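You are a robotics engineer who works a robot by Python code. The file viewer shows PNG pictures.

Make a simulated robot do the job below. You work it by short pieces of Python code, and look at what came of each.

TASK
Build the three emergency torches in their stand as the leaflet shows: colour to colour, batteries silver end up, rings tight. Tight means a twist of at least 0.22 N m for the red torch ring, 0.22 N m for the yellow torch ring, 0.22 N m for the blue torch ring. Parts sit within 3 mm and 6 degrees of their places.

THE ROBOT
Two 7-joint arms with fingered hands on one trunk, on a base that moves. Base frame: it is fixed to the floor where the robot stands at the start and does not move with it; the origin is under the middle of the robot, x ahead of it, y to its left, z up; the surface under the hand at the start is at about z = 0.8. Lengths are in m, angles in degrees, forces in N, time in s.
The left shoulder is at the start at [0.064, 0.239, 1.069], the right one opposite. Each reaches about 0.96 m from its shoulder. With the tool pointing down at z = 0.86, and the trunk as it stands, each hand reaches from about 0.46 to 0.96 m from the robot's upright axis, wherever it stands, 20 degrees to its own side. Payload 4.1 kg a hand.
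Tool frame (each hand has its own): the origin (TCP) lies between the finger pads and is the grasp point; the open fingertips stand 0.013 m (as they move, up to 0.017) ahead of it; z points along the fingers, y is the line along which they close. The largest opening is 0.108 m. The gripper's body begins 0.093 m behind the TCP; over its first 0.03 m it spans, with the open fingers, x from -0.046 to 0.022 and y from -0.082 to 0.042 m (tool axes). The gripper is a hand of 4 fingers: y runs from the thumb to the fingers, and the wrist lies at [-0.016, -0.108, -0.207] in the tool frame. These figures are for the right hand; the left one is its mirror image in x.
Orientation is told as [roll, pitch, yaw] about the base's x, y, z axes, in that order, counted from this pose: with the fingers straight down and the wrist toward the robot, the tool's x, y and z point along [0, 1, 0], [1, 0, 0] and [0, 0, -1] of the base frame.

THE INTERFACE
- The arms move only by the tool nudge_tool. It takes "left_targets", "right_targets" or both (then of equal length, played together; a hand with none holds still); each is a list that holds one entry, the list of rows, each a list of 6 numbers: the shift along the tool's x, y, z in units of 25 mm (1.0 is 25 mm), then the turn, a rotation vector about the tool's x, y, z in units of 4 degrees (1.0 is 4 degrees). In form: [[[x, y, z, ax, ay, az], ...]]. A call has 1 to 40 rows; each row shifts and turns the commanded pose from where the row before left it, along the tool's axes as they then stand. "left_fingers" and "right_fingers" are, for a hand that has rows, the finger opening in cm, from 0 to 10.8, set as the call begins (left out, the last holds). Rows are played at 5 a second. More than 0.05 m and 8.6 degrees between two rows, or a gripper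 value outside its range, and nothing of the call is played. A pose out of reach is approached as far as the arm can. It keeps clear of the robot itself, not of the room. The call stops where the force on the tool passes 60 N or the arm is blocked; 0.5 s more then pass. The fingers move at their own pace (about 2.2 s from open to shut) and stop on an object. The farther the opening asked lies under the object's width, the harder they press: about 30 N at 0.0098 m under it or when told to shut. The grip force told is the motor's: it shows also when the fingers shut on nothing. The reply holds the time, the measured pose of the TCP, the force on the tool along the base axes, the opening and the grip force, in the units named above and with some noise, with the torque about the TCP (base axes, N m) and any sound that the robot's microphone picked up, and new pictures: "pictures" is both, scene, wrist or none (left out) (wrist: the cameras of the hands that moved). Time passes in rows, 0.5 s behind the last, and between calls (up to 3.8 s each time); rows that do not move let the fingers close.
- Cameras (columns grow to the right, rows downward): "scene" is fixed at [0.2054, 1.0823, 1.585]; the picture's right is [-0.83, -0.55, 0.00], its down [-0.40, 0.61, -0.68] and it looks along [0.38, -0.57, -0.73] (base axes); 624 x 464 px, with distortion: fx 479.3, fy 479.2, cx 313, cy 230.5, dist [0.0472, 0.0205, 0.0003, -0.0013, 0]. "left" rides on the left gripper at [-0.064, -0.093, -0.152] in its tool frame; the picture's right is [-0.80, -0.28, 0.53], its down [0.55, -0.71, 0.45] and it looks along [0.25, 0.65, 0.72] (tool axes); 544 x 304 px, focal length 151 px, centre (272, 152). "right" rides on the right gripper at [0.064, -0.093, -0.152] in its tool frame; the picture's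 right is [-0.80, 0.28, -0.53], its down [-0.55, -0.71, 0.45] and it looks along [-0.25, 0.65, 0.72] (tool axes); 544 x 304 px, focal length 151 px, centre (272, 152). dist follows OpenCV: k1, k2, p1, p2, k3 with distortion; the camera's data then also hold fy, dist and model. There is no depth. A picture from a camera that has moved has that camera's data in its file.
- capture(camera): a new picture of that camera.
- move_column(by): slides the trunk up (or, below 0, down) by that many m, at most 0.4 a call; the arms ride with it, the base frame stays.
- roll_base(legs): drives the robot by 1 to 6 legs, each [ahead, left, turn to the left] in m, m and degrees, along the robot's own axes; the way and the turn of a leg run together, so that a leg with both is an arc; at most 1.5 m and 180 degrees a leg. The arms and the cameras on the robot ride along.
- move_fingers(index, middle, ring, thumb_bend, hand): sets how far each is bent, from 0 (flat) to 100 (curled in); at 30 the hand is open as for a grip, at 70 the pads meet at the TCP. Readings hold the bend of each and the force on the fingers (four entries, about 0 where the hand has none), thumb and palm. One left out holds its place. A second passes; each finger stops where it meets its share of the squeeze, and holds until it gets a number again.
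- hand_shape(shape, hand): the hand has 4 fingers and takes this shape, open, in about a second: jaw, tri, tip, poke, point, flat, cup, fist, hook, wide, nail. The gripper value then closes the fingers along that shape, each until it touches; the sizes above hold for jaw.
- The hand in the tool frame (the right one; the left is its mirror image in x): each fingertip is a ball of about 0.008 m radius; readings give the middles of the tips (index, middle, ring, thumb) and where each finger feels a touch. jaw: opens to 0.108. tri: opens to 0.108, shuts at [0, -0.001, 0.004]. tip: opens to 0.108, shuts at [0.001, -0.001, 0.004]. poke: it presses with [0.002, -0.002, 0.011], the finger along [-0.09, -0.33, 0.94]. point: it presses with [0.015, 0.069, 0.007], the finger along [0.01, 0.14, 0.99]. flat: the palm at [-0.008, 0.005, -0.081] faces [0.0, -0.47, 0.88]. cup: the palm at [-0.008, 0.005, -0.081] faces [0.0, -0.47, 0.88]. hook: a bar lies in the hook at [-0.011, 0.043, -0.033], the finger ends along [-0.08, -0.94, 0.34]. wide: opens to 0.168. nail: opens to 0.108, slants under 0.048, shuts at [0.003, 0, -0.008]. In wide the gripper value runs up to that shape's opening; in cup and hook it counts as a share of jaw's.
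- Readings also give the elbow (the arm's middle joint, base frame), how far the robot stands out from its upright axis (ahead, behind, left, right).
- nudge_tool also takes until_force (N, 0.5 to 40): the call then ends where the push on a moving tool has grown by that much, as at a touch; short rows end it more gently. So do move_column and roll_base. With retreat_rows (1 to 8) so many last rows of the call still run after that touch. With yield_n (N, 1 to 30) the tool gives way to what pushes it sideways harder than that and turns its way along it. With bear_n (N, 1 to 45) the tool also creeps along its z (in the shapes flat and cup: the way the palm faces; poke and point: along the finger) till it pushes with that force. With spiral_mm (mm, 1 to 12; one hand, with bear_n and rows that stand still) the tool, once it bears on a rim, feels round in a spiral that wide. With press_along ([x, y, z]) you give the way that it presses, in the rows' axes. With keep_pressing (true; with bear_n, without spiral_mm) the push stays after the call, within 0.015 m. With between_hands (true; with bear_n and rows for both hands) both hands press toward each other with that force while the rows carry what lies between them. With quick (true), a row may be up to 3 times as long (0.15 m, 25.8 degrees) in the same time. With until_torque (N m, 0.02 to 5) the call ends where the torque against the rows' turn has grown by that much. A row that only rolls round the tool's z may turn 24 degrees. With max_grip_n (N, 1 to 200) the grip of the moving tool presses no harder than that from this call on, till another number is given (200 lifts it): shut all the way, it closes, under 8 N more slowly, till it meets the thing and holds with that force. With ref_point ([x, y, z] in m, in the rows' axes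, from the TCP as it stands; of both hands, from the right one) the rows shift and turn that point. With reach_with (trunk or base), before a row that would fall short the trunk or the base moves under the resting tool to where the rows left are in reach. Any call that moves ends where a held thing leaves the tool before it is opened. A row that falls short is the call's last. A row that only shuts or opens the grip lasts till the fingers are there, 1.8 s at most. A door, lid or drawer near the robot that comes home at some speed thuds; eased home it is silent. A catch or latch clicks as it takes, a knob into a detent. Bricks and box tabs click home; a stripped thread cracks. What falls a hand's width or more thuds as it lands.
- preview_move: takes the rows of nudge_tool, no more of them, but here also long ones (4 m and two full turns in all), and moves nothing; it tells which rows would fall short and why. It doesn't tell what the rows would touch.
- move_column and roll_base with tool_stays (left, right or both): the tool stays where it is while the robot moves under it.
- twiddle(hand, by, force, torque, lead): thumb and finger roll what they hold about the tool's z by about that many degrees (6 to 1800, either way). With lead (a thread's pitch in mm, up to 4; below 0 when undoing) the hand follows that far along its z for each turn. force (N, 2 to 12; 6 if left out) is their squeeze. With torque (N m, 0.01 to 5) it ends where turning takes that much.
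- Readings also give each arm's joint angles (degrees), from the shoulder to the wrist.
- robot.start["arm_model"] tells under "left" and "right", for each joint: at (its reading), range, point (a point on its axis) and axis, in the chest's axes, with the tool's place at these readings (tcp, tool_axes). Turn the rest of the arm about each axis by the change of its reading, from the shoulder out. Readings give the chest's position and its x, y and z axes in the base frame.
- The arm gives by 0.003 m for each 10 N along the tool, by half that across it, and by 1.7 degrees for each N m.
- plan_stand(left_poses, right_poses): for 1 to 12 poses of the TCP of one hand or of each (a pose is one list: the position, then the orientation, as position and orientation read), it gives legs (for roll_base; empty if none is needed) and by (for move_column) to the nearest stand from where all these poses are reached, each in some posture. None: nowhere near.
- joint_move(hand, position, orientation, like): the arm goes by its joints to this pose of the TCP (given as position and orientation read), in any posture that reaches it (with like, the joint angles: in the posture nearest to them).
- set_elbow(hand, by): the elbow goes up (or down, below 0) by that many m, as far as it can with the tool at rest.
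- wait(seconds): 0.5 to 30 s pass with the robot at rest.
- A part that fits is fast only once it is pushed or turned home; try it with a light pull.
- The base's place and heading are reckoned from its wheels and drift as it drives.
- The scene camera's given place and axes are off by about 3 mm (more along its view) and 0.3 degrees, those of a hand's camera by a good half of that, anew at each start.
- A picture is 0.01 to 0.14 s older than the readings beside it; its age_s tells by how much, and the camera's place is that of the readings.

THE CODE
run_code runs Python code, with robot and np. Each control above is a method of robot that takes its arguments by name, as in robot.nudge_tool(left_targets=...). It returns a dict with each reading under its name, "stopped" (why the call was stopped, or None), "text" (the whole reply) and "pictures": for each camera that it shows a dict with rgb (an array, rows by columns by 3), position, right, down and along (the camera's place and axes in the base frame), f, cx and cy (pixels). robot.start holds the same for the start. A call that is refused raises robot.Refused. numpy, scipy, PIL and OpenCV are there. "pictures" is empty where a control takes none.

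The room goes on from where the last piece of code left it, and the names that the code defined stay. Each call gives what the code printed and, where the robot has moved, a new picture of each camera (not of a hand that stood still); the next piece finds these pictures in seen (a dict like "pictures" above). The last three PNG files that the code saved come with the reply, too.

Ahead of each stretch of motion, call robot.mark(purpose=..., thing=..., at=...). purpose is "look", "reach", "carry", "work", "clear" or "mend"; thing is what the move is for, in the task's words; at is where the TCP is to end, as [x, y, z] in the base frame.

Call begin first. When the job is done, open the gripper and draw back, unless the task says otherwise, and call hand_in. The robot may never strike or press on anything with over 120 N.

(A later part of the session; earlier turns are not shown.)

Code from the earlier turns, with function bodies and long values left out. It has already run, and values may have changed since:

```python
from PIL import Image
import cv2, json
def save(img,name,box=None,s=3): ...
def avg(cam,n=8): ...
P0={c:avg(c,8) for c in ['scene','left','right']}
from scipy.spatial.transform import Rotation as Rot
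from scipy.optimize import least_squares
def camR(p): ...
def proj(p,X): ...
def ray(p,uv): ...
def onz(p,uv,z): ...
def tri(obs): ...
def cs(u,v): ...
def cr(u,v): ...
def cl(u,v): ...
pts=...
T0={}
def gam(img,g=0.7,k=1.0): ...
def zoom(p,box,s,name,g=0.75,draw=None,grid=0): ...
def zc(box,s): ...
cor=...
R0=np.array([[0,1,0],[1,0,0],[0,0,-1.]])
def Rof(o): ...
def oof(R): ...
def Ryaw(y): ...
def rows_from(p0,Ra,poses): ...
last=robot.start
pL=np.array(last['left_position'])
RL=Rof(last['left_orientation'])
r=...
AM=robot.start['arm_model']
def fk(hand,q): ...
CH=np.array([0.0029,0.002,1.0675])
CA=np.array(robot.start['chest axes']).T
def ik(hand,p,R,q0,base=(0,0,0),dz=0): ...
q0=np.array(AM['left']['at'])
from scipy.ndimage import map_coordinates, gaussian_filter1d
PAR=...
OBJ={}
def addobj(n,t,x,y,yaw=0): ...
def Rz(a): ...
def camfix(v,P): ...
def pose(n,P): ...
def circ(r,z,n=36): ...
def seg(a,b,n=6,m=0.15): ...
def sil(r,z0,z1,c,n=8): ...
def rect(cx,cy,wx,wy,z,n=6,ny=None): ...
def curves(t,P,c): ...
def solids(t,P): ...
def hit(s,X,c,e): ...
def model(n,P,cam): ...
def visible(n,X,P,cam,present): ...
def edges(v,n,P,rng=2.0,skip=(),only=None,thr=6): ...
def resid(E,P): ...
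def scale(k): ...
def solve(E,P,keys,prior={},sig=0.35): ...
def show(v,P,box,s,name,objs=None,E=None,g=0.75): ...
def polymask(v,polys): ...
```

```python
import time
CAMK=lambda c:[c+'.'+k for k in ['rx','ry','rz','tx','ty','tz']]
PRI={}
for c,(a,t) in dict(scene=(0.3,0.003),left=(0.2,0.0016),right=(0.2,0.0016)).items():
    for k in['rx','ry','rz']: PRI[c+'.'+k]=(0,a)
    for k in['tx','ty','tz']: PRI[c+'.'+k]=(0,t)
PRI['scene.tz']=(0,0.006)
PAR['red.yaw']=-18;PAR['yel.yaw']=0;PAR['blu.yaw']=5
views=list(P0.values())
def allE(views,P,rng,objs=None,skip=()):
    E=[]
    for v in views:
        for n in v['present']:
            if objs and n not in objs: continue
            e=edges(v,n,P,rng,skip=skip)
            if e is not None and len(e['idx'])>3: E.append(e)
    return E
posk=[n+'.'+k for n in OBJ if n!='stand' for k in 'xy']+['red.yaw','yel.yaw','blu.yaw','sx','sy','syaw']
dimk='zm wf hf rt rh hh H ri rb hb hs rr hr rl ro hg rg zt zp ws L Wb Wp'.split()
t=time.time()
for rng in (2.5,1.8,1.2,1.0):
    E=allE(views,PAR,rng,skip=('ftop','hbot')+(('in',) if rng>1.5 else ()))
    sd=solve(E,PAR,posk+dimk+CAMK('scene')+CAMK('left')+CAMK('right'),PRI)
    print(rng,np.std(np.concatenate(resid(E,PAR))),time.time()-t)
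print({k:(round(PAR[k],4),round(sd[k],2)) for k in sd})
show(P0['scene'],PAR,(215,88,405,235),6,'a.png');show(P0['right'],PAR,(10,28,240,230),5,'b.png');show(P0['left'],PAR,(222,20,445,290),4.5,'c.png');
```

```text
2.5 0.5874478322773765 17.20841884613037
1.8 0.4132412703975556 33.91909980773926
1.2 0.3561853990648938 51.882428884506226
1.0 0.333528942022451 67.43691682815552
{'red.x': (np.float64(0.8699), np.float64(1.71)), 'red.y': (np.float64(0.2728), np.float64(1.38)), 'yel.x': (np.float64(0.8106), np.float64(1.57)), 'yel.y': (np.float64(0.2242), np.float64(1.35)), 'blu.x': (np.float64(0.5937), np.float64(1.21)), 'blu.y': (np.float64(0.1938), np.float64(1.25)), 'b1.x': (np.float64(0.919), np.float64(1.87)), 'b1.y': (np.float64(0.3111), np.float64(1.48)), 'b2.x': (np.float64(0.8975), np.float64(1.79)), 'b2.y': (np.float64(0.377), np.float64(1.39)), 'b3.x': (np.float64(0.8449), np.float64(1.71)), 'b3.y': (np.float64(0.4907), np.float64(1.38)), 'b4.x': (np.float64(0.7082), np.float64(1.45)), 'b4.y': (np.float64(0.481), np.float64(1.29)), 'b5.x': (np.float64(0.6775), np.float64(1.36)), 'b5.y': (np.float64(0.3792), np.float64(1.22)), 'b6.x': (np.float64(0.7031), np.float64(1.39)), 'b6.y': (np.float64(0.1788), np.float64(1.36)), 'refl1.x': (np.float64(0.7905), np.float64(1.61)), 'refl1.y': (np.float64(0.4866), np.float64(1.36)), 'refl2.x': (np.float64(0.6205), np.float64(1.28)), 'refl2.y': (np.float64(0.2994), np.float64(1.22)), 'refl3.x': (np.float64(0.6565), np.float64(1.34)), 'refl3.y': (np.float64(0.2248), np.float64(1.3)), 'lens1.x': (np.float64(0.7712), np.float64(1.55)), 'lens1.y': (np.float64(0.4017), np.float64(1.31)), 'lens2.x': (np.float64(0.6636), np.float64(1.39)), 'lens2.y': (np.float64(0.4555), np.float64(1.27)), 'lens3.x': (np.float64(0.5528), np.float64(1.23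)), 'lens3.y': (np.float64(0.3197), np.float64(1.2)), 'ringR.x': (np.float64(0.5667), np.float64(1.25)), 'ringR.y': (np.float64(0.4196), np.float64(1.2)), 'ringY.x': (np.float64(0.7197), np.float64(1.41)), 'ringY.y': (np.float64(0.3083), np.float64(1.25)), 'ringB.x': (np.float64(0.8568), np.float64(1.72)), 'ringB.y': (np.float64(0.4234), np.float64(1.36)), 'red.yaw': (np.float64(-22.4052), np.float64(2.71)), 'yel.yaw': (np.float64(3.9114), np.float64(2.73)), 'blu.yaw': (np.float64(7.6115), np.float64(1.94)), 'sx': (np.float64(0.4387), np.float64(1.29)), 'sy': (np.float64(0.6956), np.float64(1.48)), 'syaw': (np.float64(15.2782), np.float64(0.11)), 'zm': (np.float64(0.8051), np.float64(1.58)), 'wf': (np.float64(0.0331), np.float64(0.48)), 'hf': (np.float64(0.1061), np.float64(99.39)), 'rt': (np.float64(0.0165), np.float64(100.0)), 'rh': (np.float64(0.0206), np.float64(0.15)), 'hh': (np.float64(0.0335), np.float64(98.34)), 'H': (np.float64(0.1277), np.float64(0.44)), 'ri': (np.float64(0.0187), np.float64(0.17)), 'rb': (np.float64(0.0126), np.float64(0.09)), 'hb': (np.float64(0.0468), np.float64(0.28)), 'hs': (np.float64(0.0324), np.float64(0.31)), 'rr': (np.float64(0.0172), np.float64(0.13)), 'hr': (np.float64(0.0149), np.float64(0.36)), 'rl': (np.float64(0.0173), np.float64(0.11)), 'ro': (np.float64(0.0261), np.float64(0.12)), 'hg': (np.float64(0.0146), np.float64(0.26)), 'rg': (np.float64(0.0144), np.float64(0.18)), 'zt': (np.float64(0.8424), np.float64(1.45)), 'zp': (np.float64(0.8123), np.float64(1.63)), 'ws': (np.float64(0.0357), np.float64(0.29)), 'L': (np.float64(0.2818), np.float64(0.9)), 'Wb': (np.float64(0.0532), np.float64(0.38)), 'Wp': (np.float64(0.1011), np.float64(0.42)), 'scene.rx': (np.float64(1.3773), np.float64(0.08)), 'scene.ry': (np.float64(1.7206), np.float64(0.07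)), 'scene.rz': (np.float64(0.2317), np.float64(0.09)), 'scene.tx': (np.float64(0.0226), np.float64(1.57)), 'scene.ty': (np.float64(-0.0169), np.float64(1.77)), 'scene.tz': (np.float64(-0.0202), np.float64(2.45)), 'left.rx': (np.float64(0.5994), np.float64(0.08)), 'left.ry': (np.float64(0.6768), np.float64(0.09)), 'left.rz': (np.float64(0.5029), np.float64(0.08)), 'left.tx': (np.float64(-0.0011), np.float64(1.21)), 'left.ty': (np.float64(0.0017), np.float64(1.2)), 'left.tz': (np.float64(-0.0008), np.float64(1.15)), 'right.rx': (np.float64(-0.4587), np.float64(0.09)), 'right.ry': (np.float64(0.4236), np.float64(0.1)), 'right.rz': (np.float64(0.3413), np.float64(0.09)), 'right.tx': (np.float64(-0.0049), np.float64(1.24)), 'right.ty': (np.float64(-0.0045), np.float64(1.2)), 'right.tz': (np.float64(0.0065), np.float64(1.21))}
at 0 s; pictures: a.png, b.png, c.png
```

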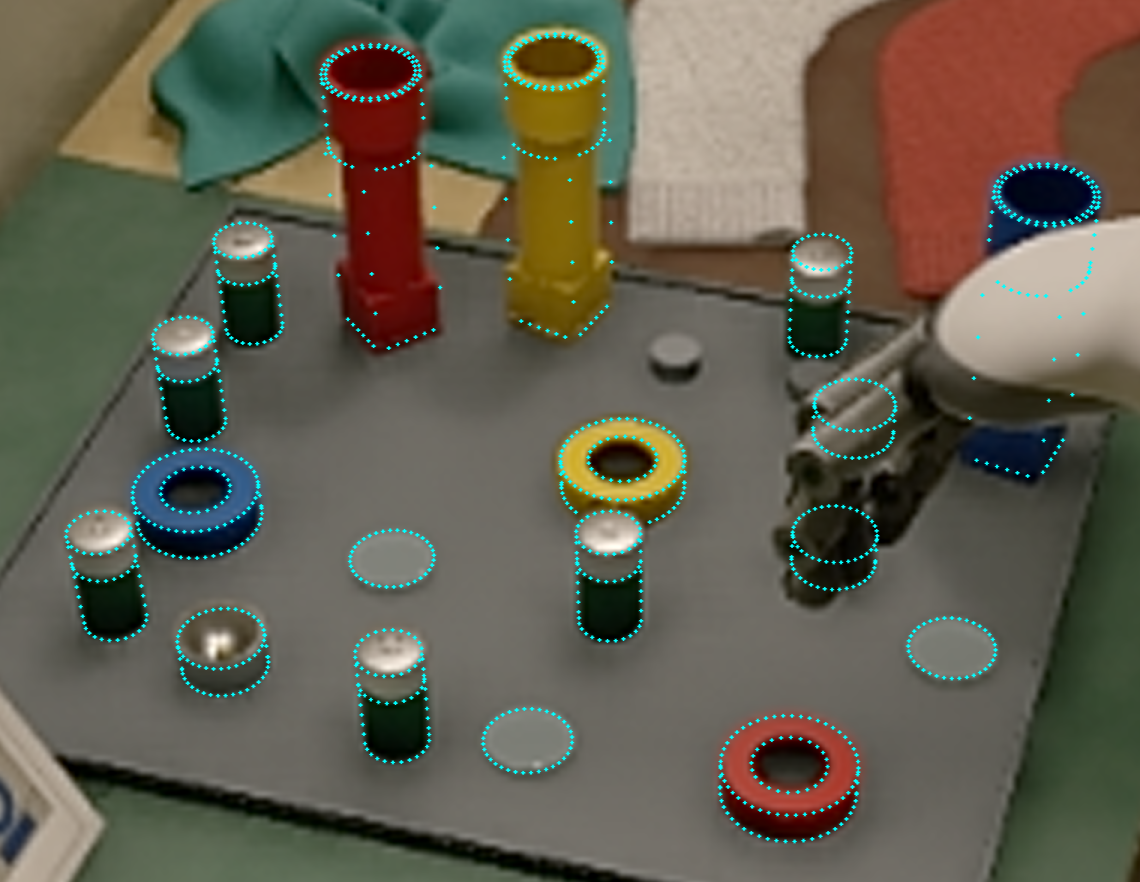

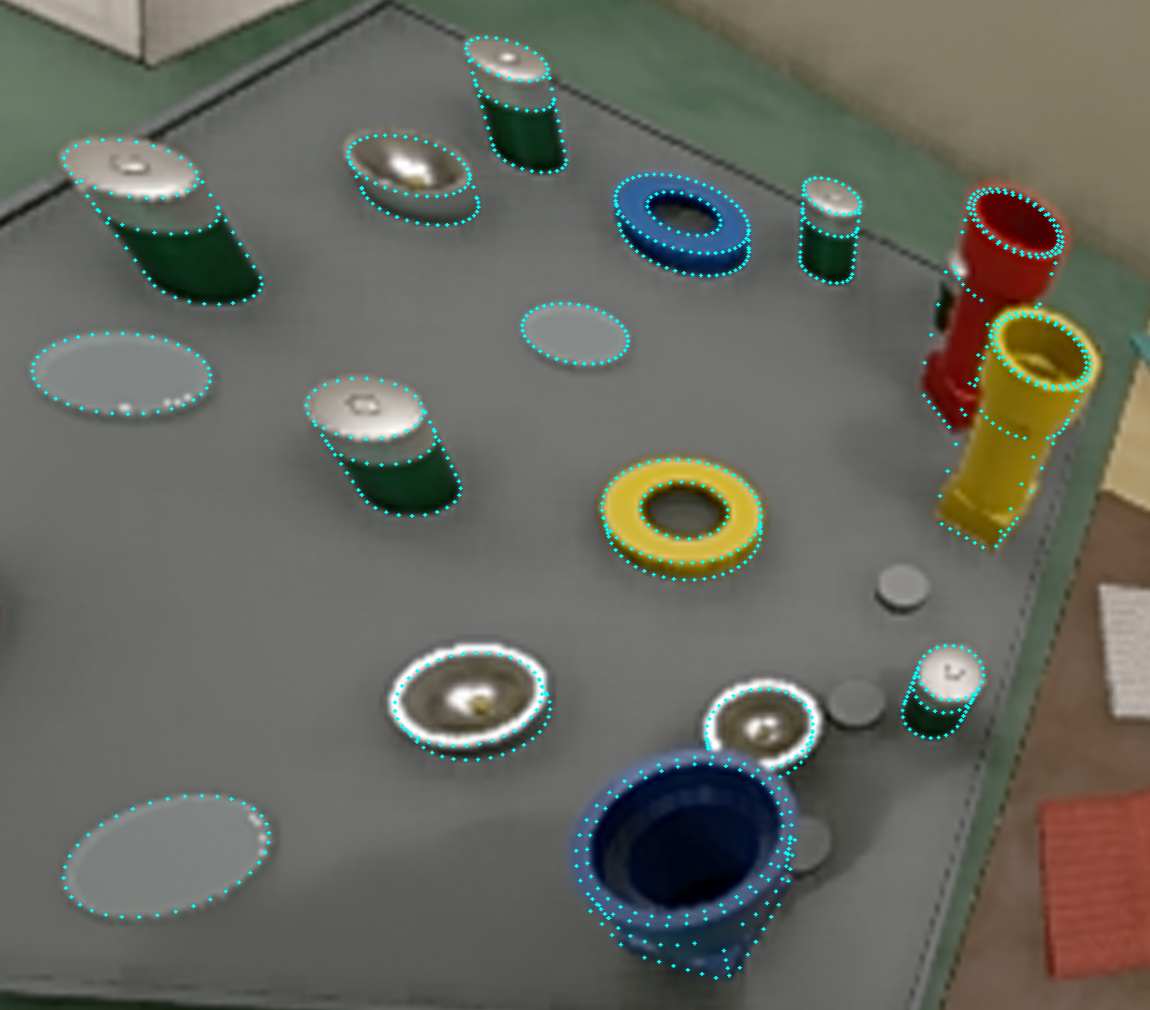

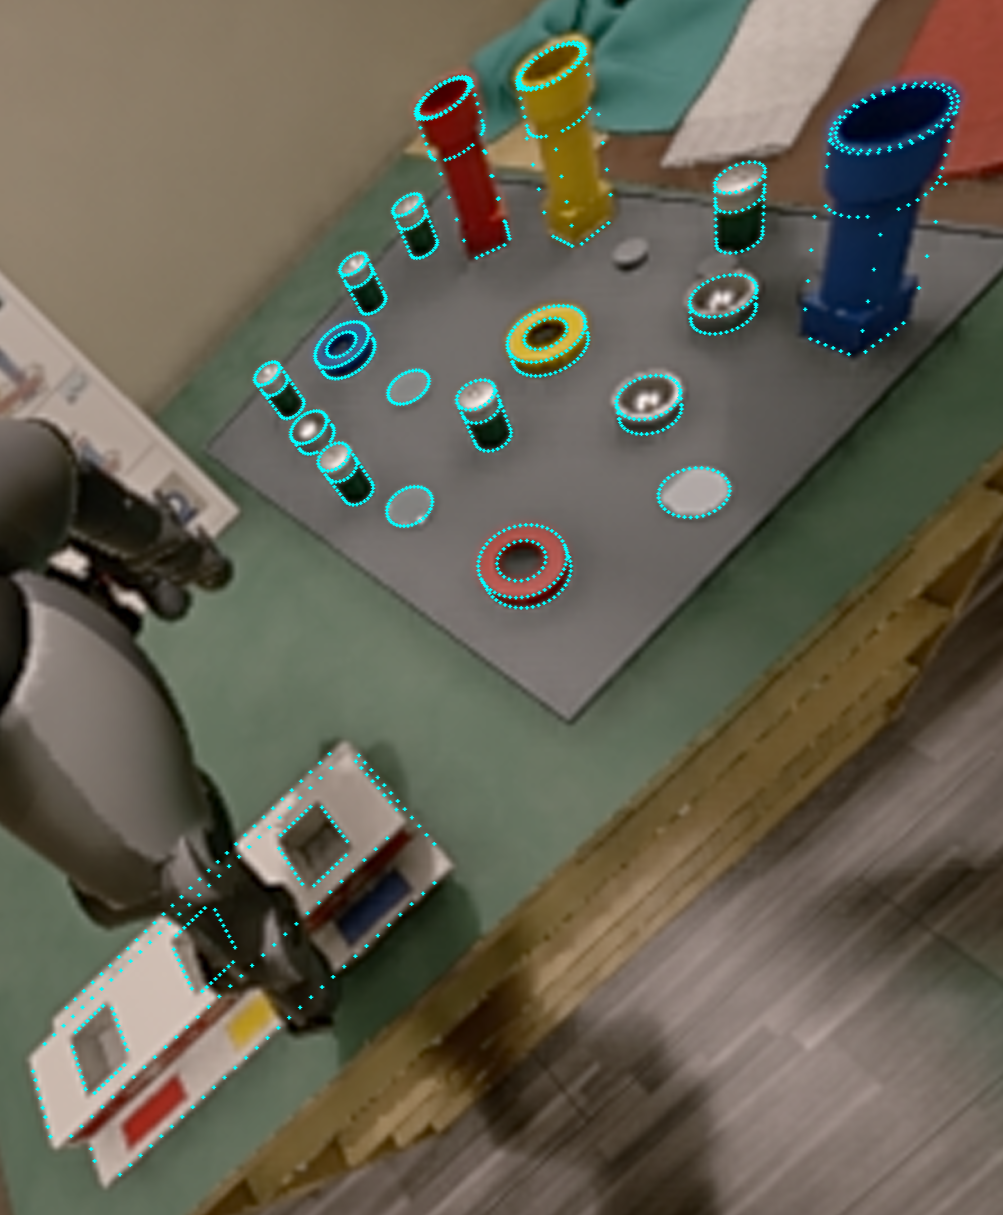

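```python
def solve(E,P,keys,prior={},sig=0.3,wt=0.35,iters=5):
    sc=np.array([scale(k) for k in keys])
    # which edge sets depend on which key
    def dep(k,e):
        h=k.split('.')[0]
        if '.' not in k: return True
        if h in('scene','left','right'): return e['v']['cam']==h
        return e['n']==h or e['v'].get('name')==h
    for it in range(iters):
        r0=resid(E,P); off=np.cumsum([0]+[len(a) for a in r0]); r=np.concatenate(r0); J=np.zeros((len(r),len(keys)))
        if it in(0,2):
            for i,k in enumerate(keys):
                Q=dict(P);Q[k]+=0.02*sc[i]; ids=[j for j,e in enumerate(E) if dep(k,e)]
                for j,a in zip(ids,resid([E[j] for j in ids],Q)): J[off[j]:off[j+1],i]=(a-r0[j])/0.02
            J0=J
        J=J0
        w=wt**2/sig**2/(1+(r/sig)**2); A=J.T@(J*w[:,None]); b=-J.T@(w*r)
        for i,k in enumerate(keys):
            if k in prior:
                m,s=prior[k]; A[i,i]+=(sc[i]/s)**2; b[i]-=(P[k]-m)*sc[i]/s**2
            else: A[i,i]+=0.01
        dx=np.linalg.solve(A,b)
        for i,k in enumerate(keys): P[k]=float(P[k]+dx[i]*sc[i])
    return dict(zip(keys,np.sqrt(np.diag(np.linalg.inv(A)))))
def pp(keys,sd=None,P=None):
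    P=P or PAR
    print(', '.join('%s=%.2f%s'%(k,P[k]/scale(k),'±%.2f'%sd[k] if sd and k in sd else '') for k in keys))
PAR.update(zm=0.813, wf=0.033,hf=0.024,rt=0.016,rh=0.0212,hh=0.028,H=0.128,ri=0.018, rb=0.0125,hb=0.046,hs=0.032, rr=0.0175,hr=0.0145, rl=0.0173,tl=0.003, ro=0.0255,hg=0.0145,rg=0.014,
  sx=0.4418,sy=0.6866,syaw=14.2,zt=0.845,zp=0.815,ws=0.0345,sp=0.09,L=0.278,Wb=0.052,Wp=0.10)
for n in OBJ:
    if n!='stand':
        k={'red':'redtop','yel':'yeltop','blu':'blutop'}.get(n,n); PAR[n+'.x'],PAR[n+'.y']=T0[k][:2]
for c in P0:
    for k in CAMK(c): PAR[k]=0.
# point-based start for the camera errors
def fpt(x):
    Q=dict(PAR); ks=CAMK('scene')+CAMK('left')+CAMK('right')
    for k,v in zip(ks,x): Q[k]=v*scale(k)
    C={c:camfix(P0[c],Q) for c in P0}; r=[Q[k]/PRI[k][1] for k in ks]
    L=[[(C[c],f(*u)) for c,f,u in zip(['scene','right','left'],[cs,cr,cl],o) if u] for k,o in pts.items() if not k.startswith('mat')]+[[(C['scene'],u),(C['left'],v)] for u,v in cor.values()]
    for obs in L:
        X,_=tri(obs)
        for p,uv in obs: r+=list((proj(p,X)[0]-uv)/0.3)
    return np.array(r)
s=least_squares(fpt,np.zeros(18),diff_step=None); ks=CAMK('scene')+CAMK('left')+CAMK('right')
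print(np.round(s.x,2),np.std(s.fun[18:])*0.3)
for k,v in zip(ks,s.x): PAR[k]=v*scale(k)
C={c:camfix(P0[c],PAR) for c in P0}
for k,o in pts.items():
    X,e=tri([(C[c],f(*u)) for c,f,u in zip(['scene','right','left'],[cs,cr,cl],o) if u]); print(k,X,e)
    n={'redtop':'red','yeltop':'yel','blutop':'blu'}.get(k,k)
    if n in OBJ: PAR[n+'.x'],PAR[n+'.y']=X[:2]
for k,(u,v) in cor.items():
    X,e=tri([(C['scene'],u),(C['left'],v)]); print(k,X,e)
```

```text
[ 0.01  0.08 -0.14  0.17 -1.13  1.26 -0.2  -0.12  0.11 -0.93 -0.42 -1.8   0.02 -0.01  0.1  -1.16  0.49  1.79] 0.17976983859705184
redtop [0.8566 0.2603 0.943 ] [[0.2, -0.1], [0.2, 0.1], [-0.2, 0.2]]
yeltop [0.7992 0.2131 0.9432] [[0.2, 0.2], [0.1, 0.1], [-0.3, -0.1]]
blutop [0.587  0.1876 0.9414] [[0.1, 0.3], [0.1, -0.1], [-0.1, -0.3]]
b1 [0.9064 0.2959 0.8582] [[0.0, 0.3], [-0.0, -0.2]]
b2 [0.886  0.3625 0.8584] [[-0.1, 0.2], [-0.2, 0.3], [-0.1, -0.3]]
b3 [0.8362 0.4756 0.8586] [[-0.3, -0.1], [-0.4, 0.3], [0.0, -0.2]]
b4 [0.7029 0.4683 0.8586] [[-0.1, -0.1], [-0.2, 0.5], [-0.1, -0.1]]
b5 [0.6717 0.3686 0.8588] [[0.0, 0.0], [-0.1, 0.4], [-0.2, -0.1]]
b6 [0.6952 0.1705 0.859 ] [[-0.1, -0.1], [-0.1, 0.2], [-0.0, -0.0]]
ringB [0.8469 0.4082 0.8284] [[0.2, 0.0], [0.2, -0.4], [0.1, 0.2]]
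ringY [0.7117 0.2976 0.8288] [[-0.0, -0.3], [0.1, -0.0], [-0.0, 0.3]]
ringR [0.5644 0.4093 0.8263] [[-0.0, -0.1], [0.0, 0.1]]
refl1 [0.7832 0.4715 0.8284] [[0.3, 0.1], [0.3, -0.0], [-0.1, 0.0]]
refl2 [0.6155 0.2905 0.8303] [[0.0, -0.3], [0.2, 0.1]]
refl3 [0.6506 0.2163 0.8303] [[-0.0, 0.2], [-0.1, -0.0]]
lens1 [0.7639 0.3891 0.8161] [[-0.2, -0.2], [-0.1, -0.4], [0.3, 0.2]]
lens2 [0.6589 0.4438 0.8161] [[-0.2, -0.3], [-0.1, -0.5], [0.3, 0.3]]
lens3 [0.5481 0.3107 0.8161] [[-0.0, -0.1], [0.1, -0.2], [0.1, 0.1]]
disc1 [0.7374 0.2159 0.8235] [[0.0, -0.1], [0.1, -0.3], [0.2, 0.2]]
matNL [0.4688 0.4436 0.8156] [[-0.0, -0.0], [0.0, 0.0]]
matFL [0.8658 0.5644 0.8154] [[0.0, -0.3], [0.1, 0.1]]
matNR [0.5752 0.1047 0.8144] [[-0.0, 0.8], [-0.8, 0.0]]
blue FR [0.4861 0.5872 0.8456] [[0.1, 0.1], [-0.0, -0.1]]
blue NR [0.453  0.5783 0.8463] [[-0.3, -0.3], [0.2, 0.3]]
blue NL [0.4447 0.6114 0.8431] [[-0.2, -0.1], [0.1, 0.2]]
blue FL [0.4781 0.62   0.8429] [[0.2, 0.1], [-0.1, -0.1]]
red FR [0.4422 0.7608 0.8452] [[0.3, 0.2], [-0.1, -0.2]]
red NR [0.4088 0.7521 0.8461] [[-0.1, -0.1], [0.0, 0.1]]
red NL [0.4005 0.786  0.8437] [[-0.1, -0.1], [0.0, 0.1]]
red FL [0.4345 0.7944 0.8428] [[0.0, 0.0], [-0.0, -0.0]]
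top FL [0.4342 0.8278 0.8452] [[-0.0, -0.0], [0.0, 0.0]]
top NL [0.3842 0.8143 0.8446] [[-0.0, -0.0], [0.0, 0.0]]
top NR [0.4523 0.5449 0.8447] [[0.0, 0.0], [-0.0, -0.0]]
plate NL [0.361  0.8083 0.8136] [[0.2, 0.1], [-0.1, -0.2]]
plate NR [0.4295 0.5389 0.8141] [[0.1, 0.1], [-0.1, -0.1]]
at 0 s; pictures: none, as the robot has not moved
```

```python
PAR.update(zm=0.8135,sx=0.4434,sy=0.6862,syaw=14.2,H=0.129,hb=0.045,hs=0.031,hr=0.015,hg=0.0145,zp=0.8145)
PAR['red.yaw']=-22;PAR['yel.yaw']=4;PAR['blu.yaw']=7
for k in dimk: PRI[k]=(PAR[k],0.003)
dk=[k for k in dimk if k not in('hf','hh')]
for rng in (1.2,0.9):
    E=allE(views,PAR,rng,skip=('ftop','hbot'))
    sd=solve(E,PAR,posk+dk+CAMK('scene')+CAMK('left')+CAMK('right'),PRI)
    print(rng,np.std(np.concatenate(resid(E,PAR))))
pp(list(sd),sd)
show(P0['scene'],PAR,(215,88,405,235),6,'a.png');show(P0['right'],PAR,(10,28,240,230),5,'b.png');show(P0['scene'],PAR,(262,258,378,424),7,'c.png');
```

```text
1.2 0.3299694255260761
0.9 0.26812791121137763
red.x=860.16±1.45, red.y=260.43±1.29, yel.x=801.88±1.36, yel.y=213.26±1.25, blu.x=587.74±1.10, blu.y=187.70±1.13, b1.x=909.74±1.60, b1.y=296.60±1.40, b2.x=888.65±1.52, b2.y=363.45±1.33, b3.x=838.01±1.43, b3.y=476.65±1.31, b4.x=703.74±1.23, b4.y=469.31±1.19, b5.x=672.25±1.17, b5.y=369.22±1.13, b6.x=695.29±1.26, b6.y=170.31±1.24, refl1.x=784.79±1.36, refl1.y=473.73±1.27, refl2.x=615.48±1.14, refl2.y=291.30±1.12, refl3.x=650.22±1.24, refl3.y=216.40±1.21, lens1.x=764.80±1.33, lens1.y=389.83±1.23, lens2.x=659.43±1.20, lens2.y=444.71±1.17, lens3.x=548.40±1.10, lens3.y=312.06±1.10, ringR.x=563.73±1.09, ringR.y=411.50±1.09, ringY.x=712.94±1.22, ringY.y=298.30±1.16, ringB.x=848.90±1.45, ringB.y=409.97±1.29, red.yaw=-28.80±2.40, yel.yaw=0.36±2.08, blu.yaw=6.53±2.12, sx=443.26±1.20, sy=687.57±1.33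, syaw=14.32±0.14, zm=812.20±1.22, wf=33.29±0.40, rt=16.38±0.22, rh=21.63±0.14, H=128.71±0.41, ri=17.70±0.13, rb=12.50±0.09, hb=46.30±0.28, hs=32.10±0.34, rr=17.30±0.15, hr=14.36±0.40, rl=17.08±0.12, ro=25.75±0.13, hg=14.84±0.28, rg=14.29±0.20, zt=843.93±1.13, zp=814.29±1.31, ws=35.28±0.32, L=279.18±0.83, Wb=52.07±0.43, Wp=99.31±0.46, scene.rx=0.09±0.09, scene.ry=0.21±0.10, scene.rz=-0.09±0.10, scene.tx=1.45±1.95, scene.ty=-1.48±1.91, scene.tz=-1.49±2.34, left.rx=-0.03±0.09, left.ry=-0.17±0.10, left.rz=0.03±0.09, left.tx=-1.33±1.14, left.ty=-0.99±1.10, left.tz=-1.45±1.07, right.rx=0.06±0.09, right.ry=0.03±0.10, right.rz=-0.02±0.10, right.tx=-1.16±1.19, right.ty=0.61±1.12, right.tz=1.30±1.08
at 0 s; pictures: a.png, b.png, c.png
```

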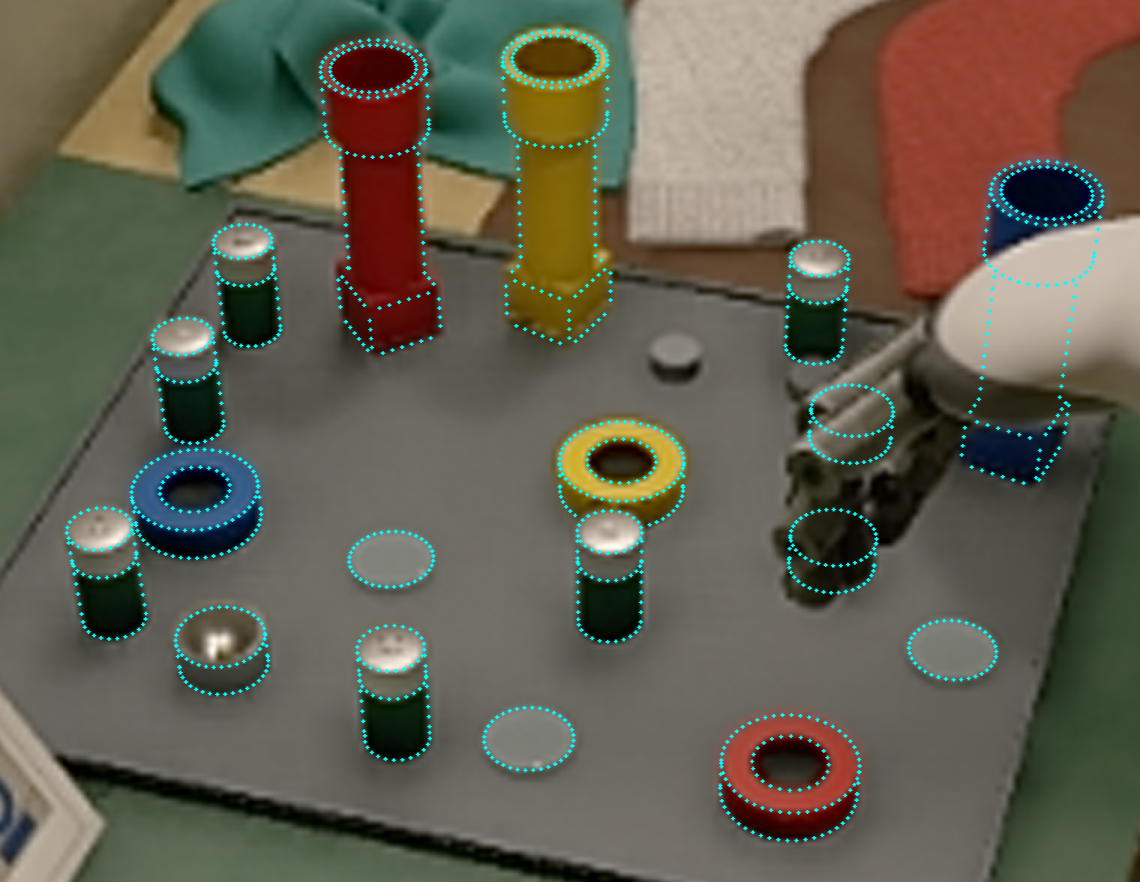

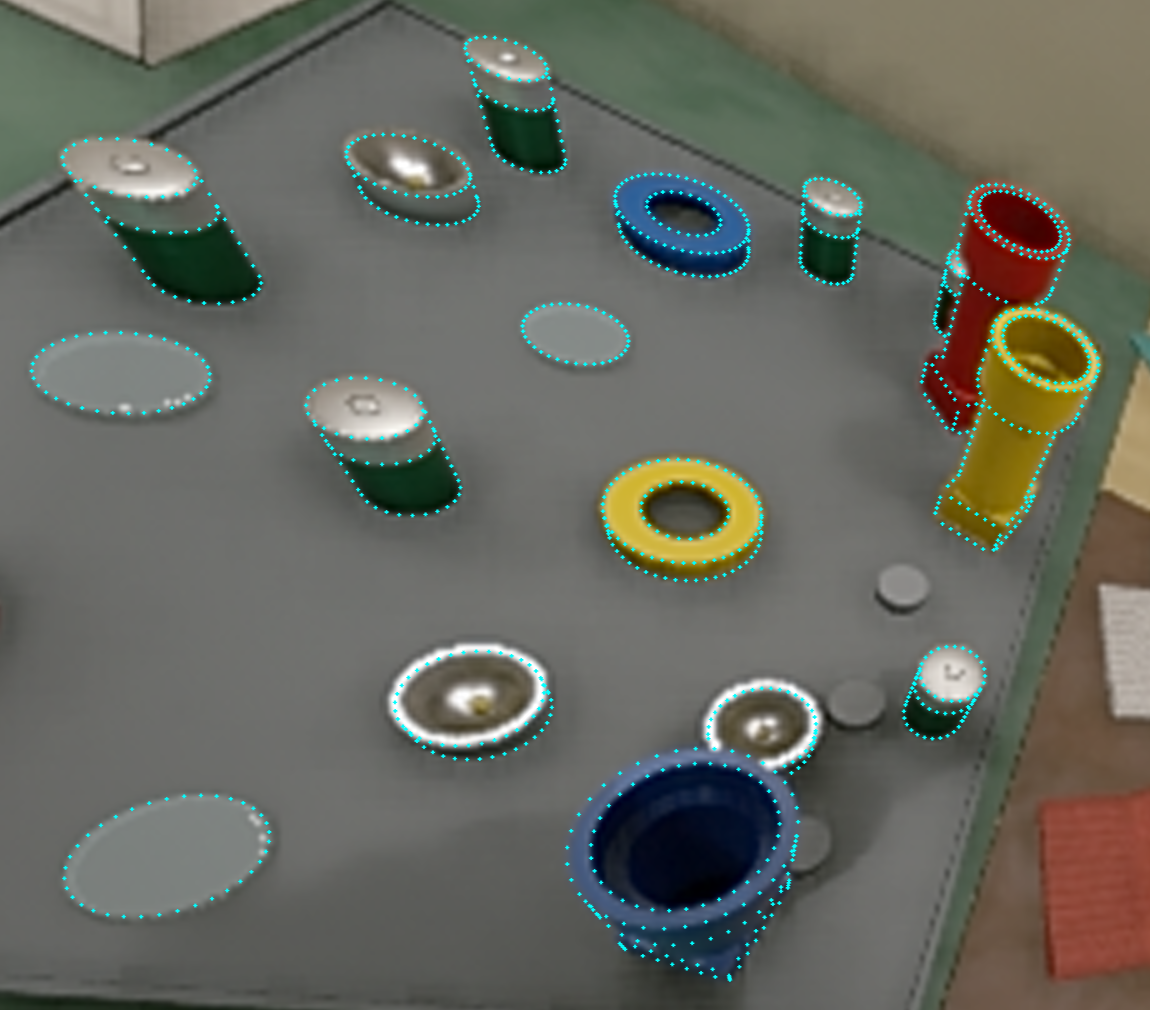

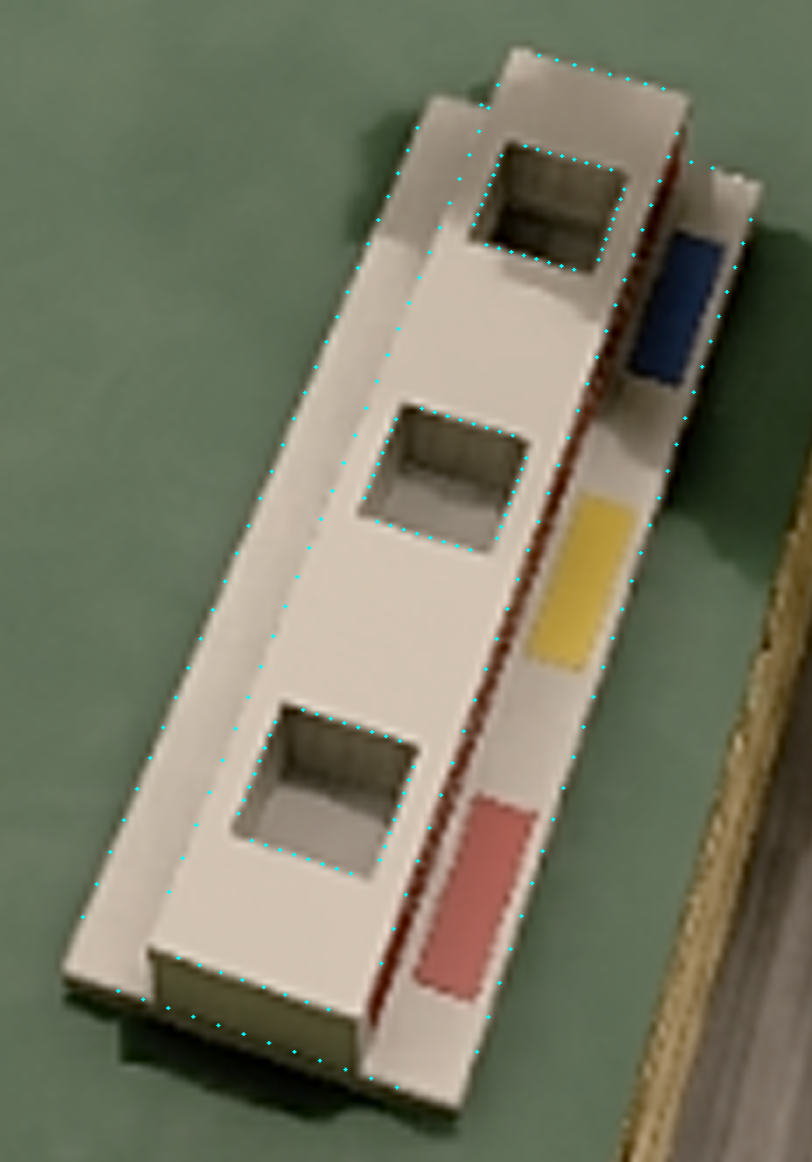

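```python
from scipy.spatial.transform import Slerp
LOG=[]
def cur(h='left'): return np.array(last[h+'_position'],float),Rof(last[h+'_orientation'])
def rep(r,h='left'):
    print('t',r.get('time'),'stop:',r['stopped'],'| p',r[h+'_position'],'o',r[h+'_orientation'],'F',r[h+'_force'],'T',r[h+'_wrist_torque'],'w',r[h+'_grip_width'],'g',r[h+'_gripper_force'],'ff',r[h+'_finger forces'])
    known=('left_','right_','time','trunk','robot x','stands','chest','stopped','text','pictures')
    ex={k:v for k,v in r.items() if not k.startswith(known) or (k.startswith(h) and k not in robot.start)}
    if ex: print('   ',ex)
def do(fn,quiet=False,**kw):
    global last
    r=getattr(robot,fn)(**kw); last=r; LOG.append((fn,{k:v for k,v in r.items() if k!='pictures'}))
    if not quiet: rep(r)
    return r
def path(p0,Ra,way,Rb,vmax=0.042,acc=0.012,blend=0.05,nmin=2,rmax=7.0,rspan=(0.05,0.9),n=None):
    W=[np.array(p0,float)]+[np.array(w,float) for w in way]; D=[W[0]]
    for i in range(1,len(W)-1):
        la=np.linalg.norm(W[i]-W[i-1]);lb=np.linalg.norm(W[i+1]-W[i])
        a=W[i]+(W[i-1]-W[i])*min(blend/la,0.5 if i>1 else 0.8); b=W[i]+(W[i+1]-W[i])*min(blend/lb,0.5 if i<len(W)-2 else 0.8)
        for t in np.linspace(0,1,15): D.append((1-t)**2*a+2*t*(1-t)*W[i]+t*t*b)
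    D.append(W[-1]); D=np.array(D); s=np.r_[0,np.cumsum(np.linalg.norm(np.diff(D,axis=0),axis=1)+1e-9)]; L=s[-1]
    ang=np.degrees(Rot.from_matrix(Ra.T@Rb).magnitude()); sl=Slerp([0,1],Rot.from_matrix([Ra,Rb]))
    for k in range(n or nmin,200):
        v=np.minimum(np.minimum(np.arange(1,k+1),np.arange(k,0,-1))*acc,vmax)
        if v.sum()<L and not n: continue
        f=np.cumsum(v)/v.sum(); u=np.clip((f-rspan[0])/(rspan[1]-rspan[0]),0,1); u=0.5*u+0.5*(3*u*u-2*u**3)
        if n or ang*np.diff(np.r_[0,u]).max()<=rmax: break
    return [(np.array([np.interp(a*L,s,D[:,i]) for i in range(3)]),sl(b).as_matrix()) for a,b in zip(f,u)]
def go(way,R,fingers=None,still=0,pk={},pre=None,**kw):
    p,Ra=cur(); ps=path(p,Ra,way,R,**pk); rows=rows_from(p,Ra,ps)+[[0.]*6]*still
    if fingers is not None: kw['left_fingers']=fingers
    return do('nudge_tool',left_targets=[rows],**kw)
def prev(way,R,pk={}):
    p,Ra=cur(); r=robot.preview_move(left_targets=[rows_from(p,Ra,path(p,Ra,way,R,**pk))]); print(r['text'].split('\n')[0] if 'every row' in r['text'] else r['text']); return 'every row' in r['text']
def xy(n): return np.array([PAR[n+'.x'],PAR[n+'.y']])
tgt=[*xy('blu'),0.985]
p,Ra=cur(); pl=path(p,Ra,[[*xy('blu'),1.05],tgt],Ryaw(-12))
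pr_,Rr=cur('right'); prr=path(pr_,Rr,[[0.58,-0.16,1.04]],Ryaw(15),n=len(pl)-3,acc=0.02); prr+=[prr[-1]]*3
lr=rows_from(p,Ra,pl); rr_=rows_from(pr_,Rr,prr)
pv=robot.preview_move(left_targets=[lr],right_targets=[rr_]); print(len(lr),pv['text'])
if 'every row' in pv['text']:
    robot.mark(purpose='reach',thing='blue torch body',at=[*map(float,xy('blu')),0.935])
    do('hand_shape',shape='tri',hand='left'); print(last['left_fingertips'])
    do('nudge_tool',left_targets=[lr],right_targets=[rr_],left_fingers=6.8); print(last['left_fingertips'],last['left_joint angles'],last['left_elbow']); rep(last,'right')
```

```text
13 every row is in reach
left fingertips at the last pose, as now bent (base frame): [[0.647, 0.165, 0.982], [0.652, 0.184, 0.982], [0.655, 0.201, 0.986], [0.531, 0.206, 0.984]]
right fingertips at the last pose, as now bent (base frame): [[0.635, -0.136, 1.036], [0.641, -0.154, 1.036], [0.645, -0.172, 1.04], [0.521, -0.183, 1.038]]
t 0.9 stop: None | p [0.4173, 0.5286, 1.0621] o [-0.1, 0.1, -0.1] F [-0.6, 1.0, -0.5] T [0.03, 0.01, 0.0] w 0.1056 g 0.0 ff [0.0, 0.0, 0.1, 0.0, 0.1, 0.0]
[[-0.0102, 0.0611, 0.0043], [0.0097, 0.0626, 0.004], [0.0267, -0.0071, -0.0568], [0.0071, -0.0605, 0.0023]]
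t 4.8 stop: None | p [0.5893, 0.1883, 0.9867] o [0.0, 0.0, -11.7] F [0.1, -0.4, 0.6] T [0.0, 0.0, 0.02] w 0.0674 g 0.1 ff [0.0, 0.0, 0.1, 0.0, 0.1, 0.0]
    {"left joints allow a turn about the tool's z of": [60.0, -20.0], "right joints allow a turn about the tool's z of": [340.0, -30.0]}
[[-0.0091, 0.0409, 0.0035], [0.0102, 0.0418, 0.0044], [0.0276, -0.0069, -0.0599], [0.0039, -0.0427, 0.0036]] [-47.2, 146.3, 52.4, 125.5, 75.8, -40.6, 76.9] [0.2564, 0.4601, 1.3132]
t 4.8 stop: None | p [0.5796, -0.1602, 1.0382] o [0.0, -0.2, 15.1] F [-0.3, 0.0, -0.3] T [0.02, 0.0, -0.02] w 0.1076 g 0.1 ff [0.1, 0.0, 0.1, 0.0, 0.0, 0.1]
    {"left joints allow a turn about the tool's z of": [60.0, -20.0], "right joints allow a turn about the tool's z of": [340.0, -30.0]}
at 5 s; pictures: scene, right, left
```

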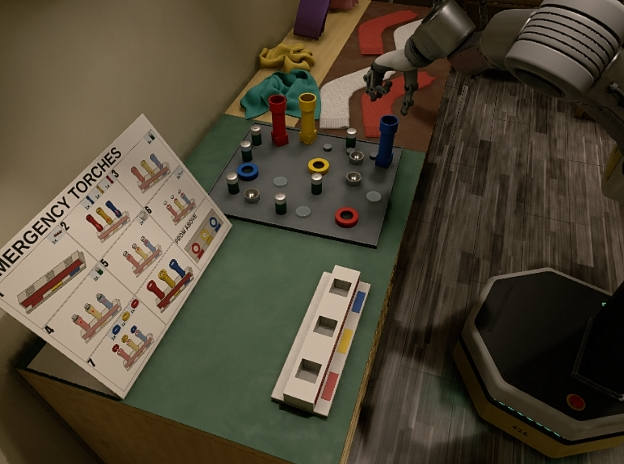

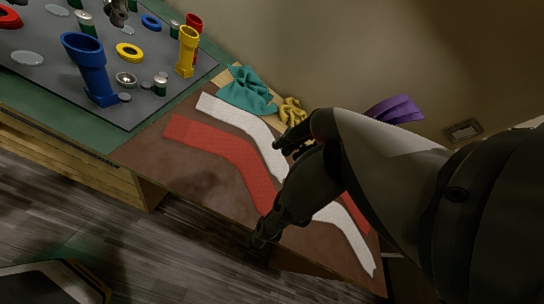

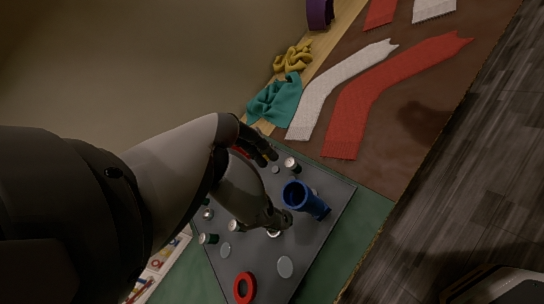

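```python
def snap(c,n=6,present=None):
    v=avg(c,n); v['cam']=c; v['present']=list(present or PRESENT); v['P']=None
    v['tcp']=cur('left'); return v
PRESENT=list(OBJ)
V1={c:snap(c) for c in['scene','left','right']}
p,R=cur(); print('cam in tool',R.T@(V1['left']['position']-p), camR(V1['left'])@R)
R_=Rof(robot.start['left_orientation']); print(R_.T@(P0['left']['position']-np.array(robot.start['left_position'])),camR(P0['left'])@R_)
show(V1['left'],PAR,(190,120,370,304),6,'a.png');show(V1['right'],PAR,(0,0,225,135),5,'b.png');show(V1['scene'],PAR,(290,50,430,200),7,'c.png');
```

```text
cam in tool [-0.0627 -0.0935 -0.1504] [[-0.7979 -0.2845  0.5314]
 [ 0.5496 -0.7054  0.4476]
 [ 0.2475  0.6492  0.7192]]
[-0.063  -0.0918 -0.1522] [[-0.7992 -0.2816  0.5311]
 [ 0.5475 -0.7058  0.4495]
 [ 0.2483  0.65    0.7182]]
at 5 s; pictures: a.png, b.png, c.png
```

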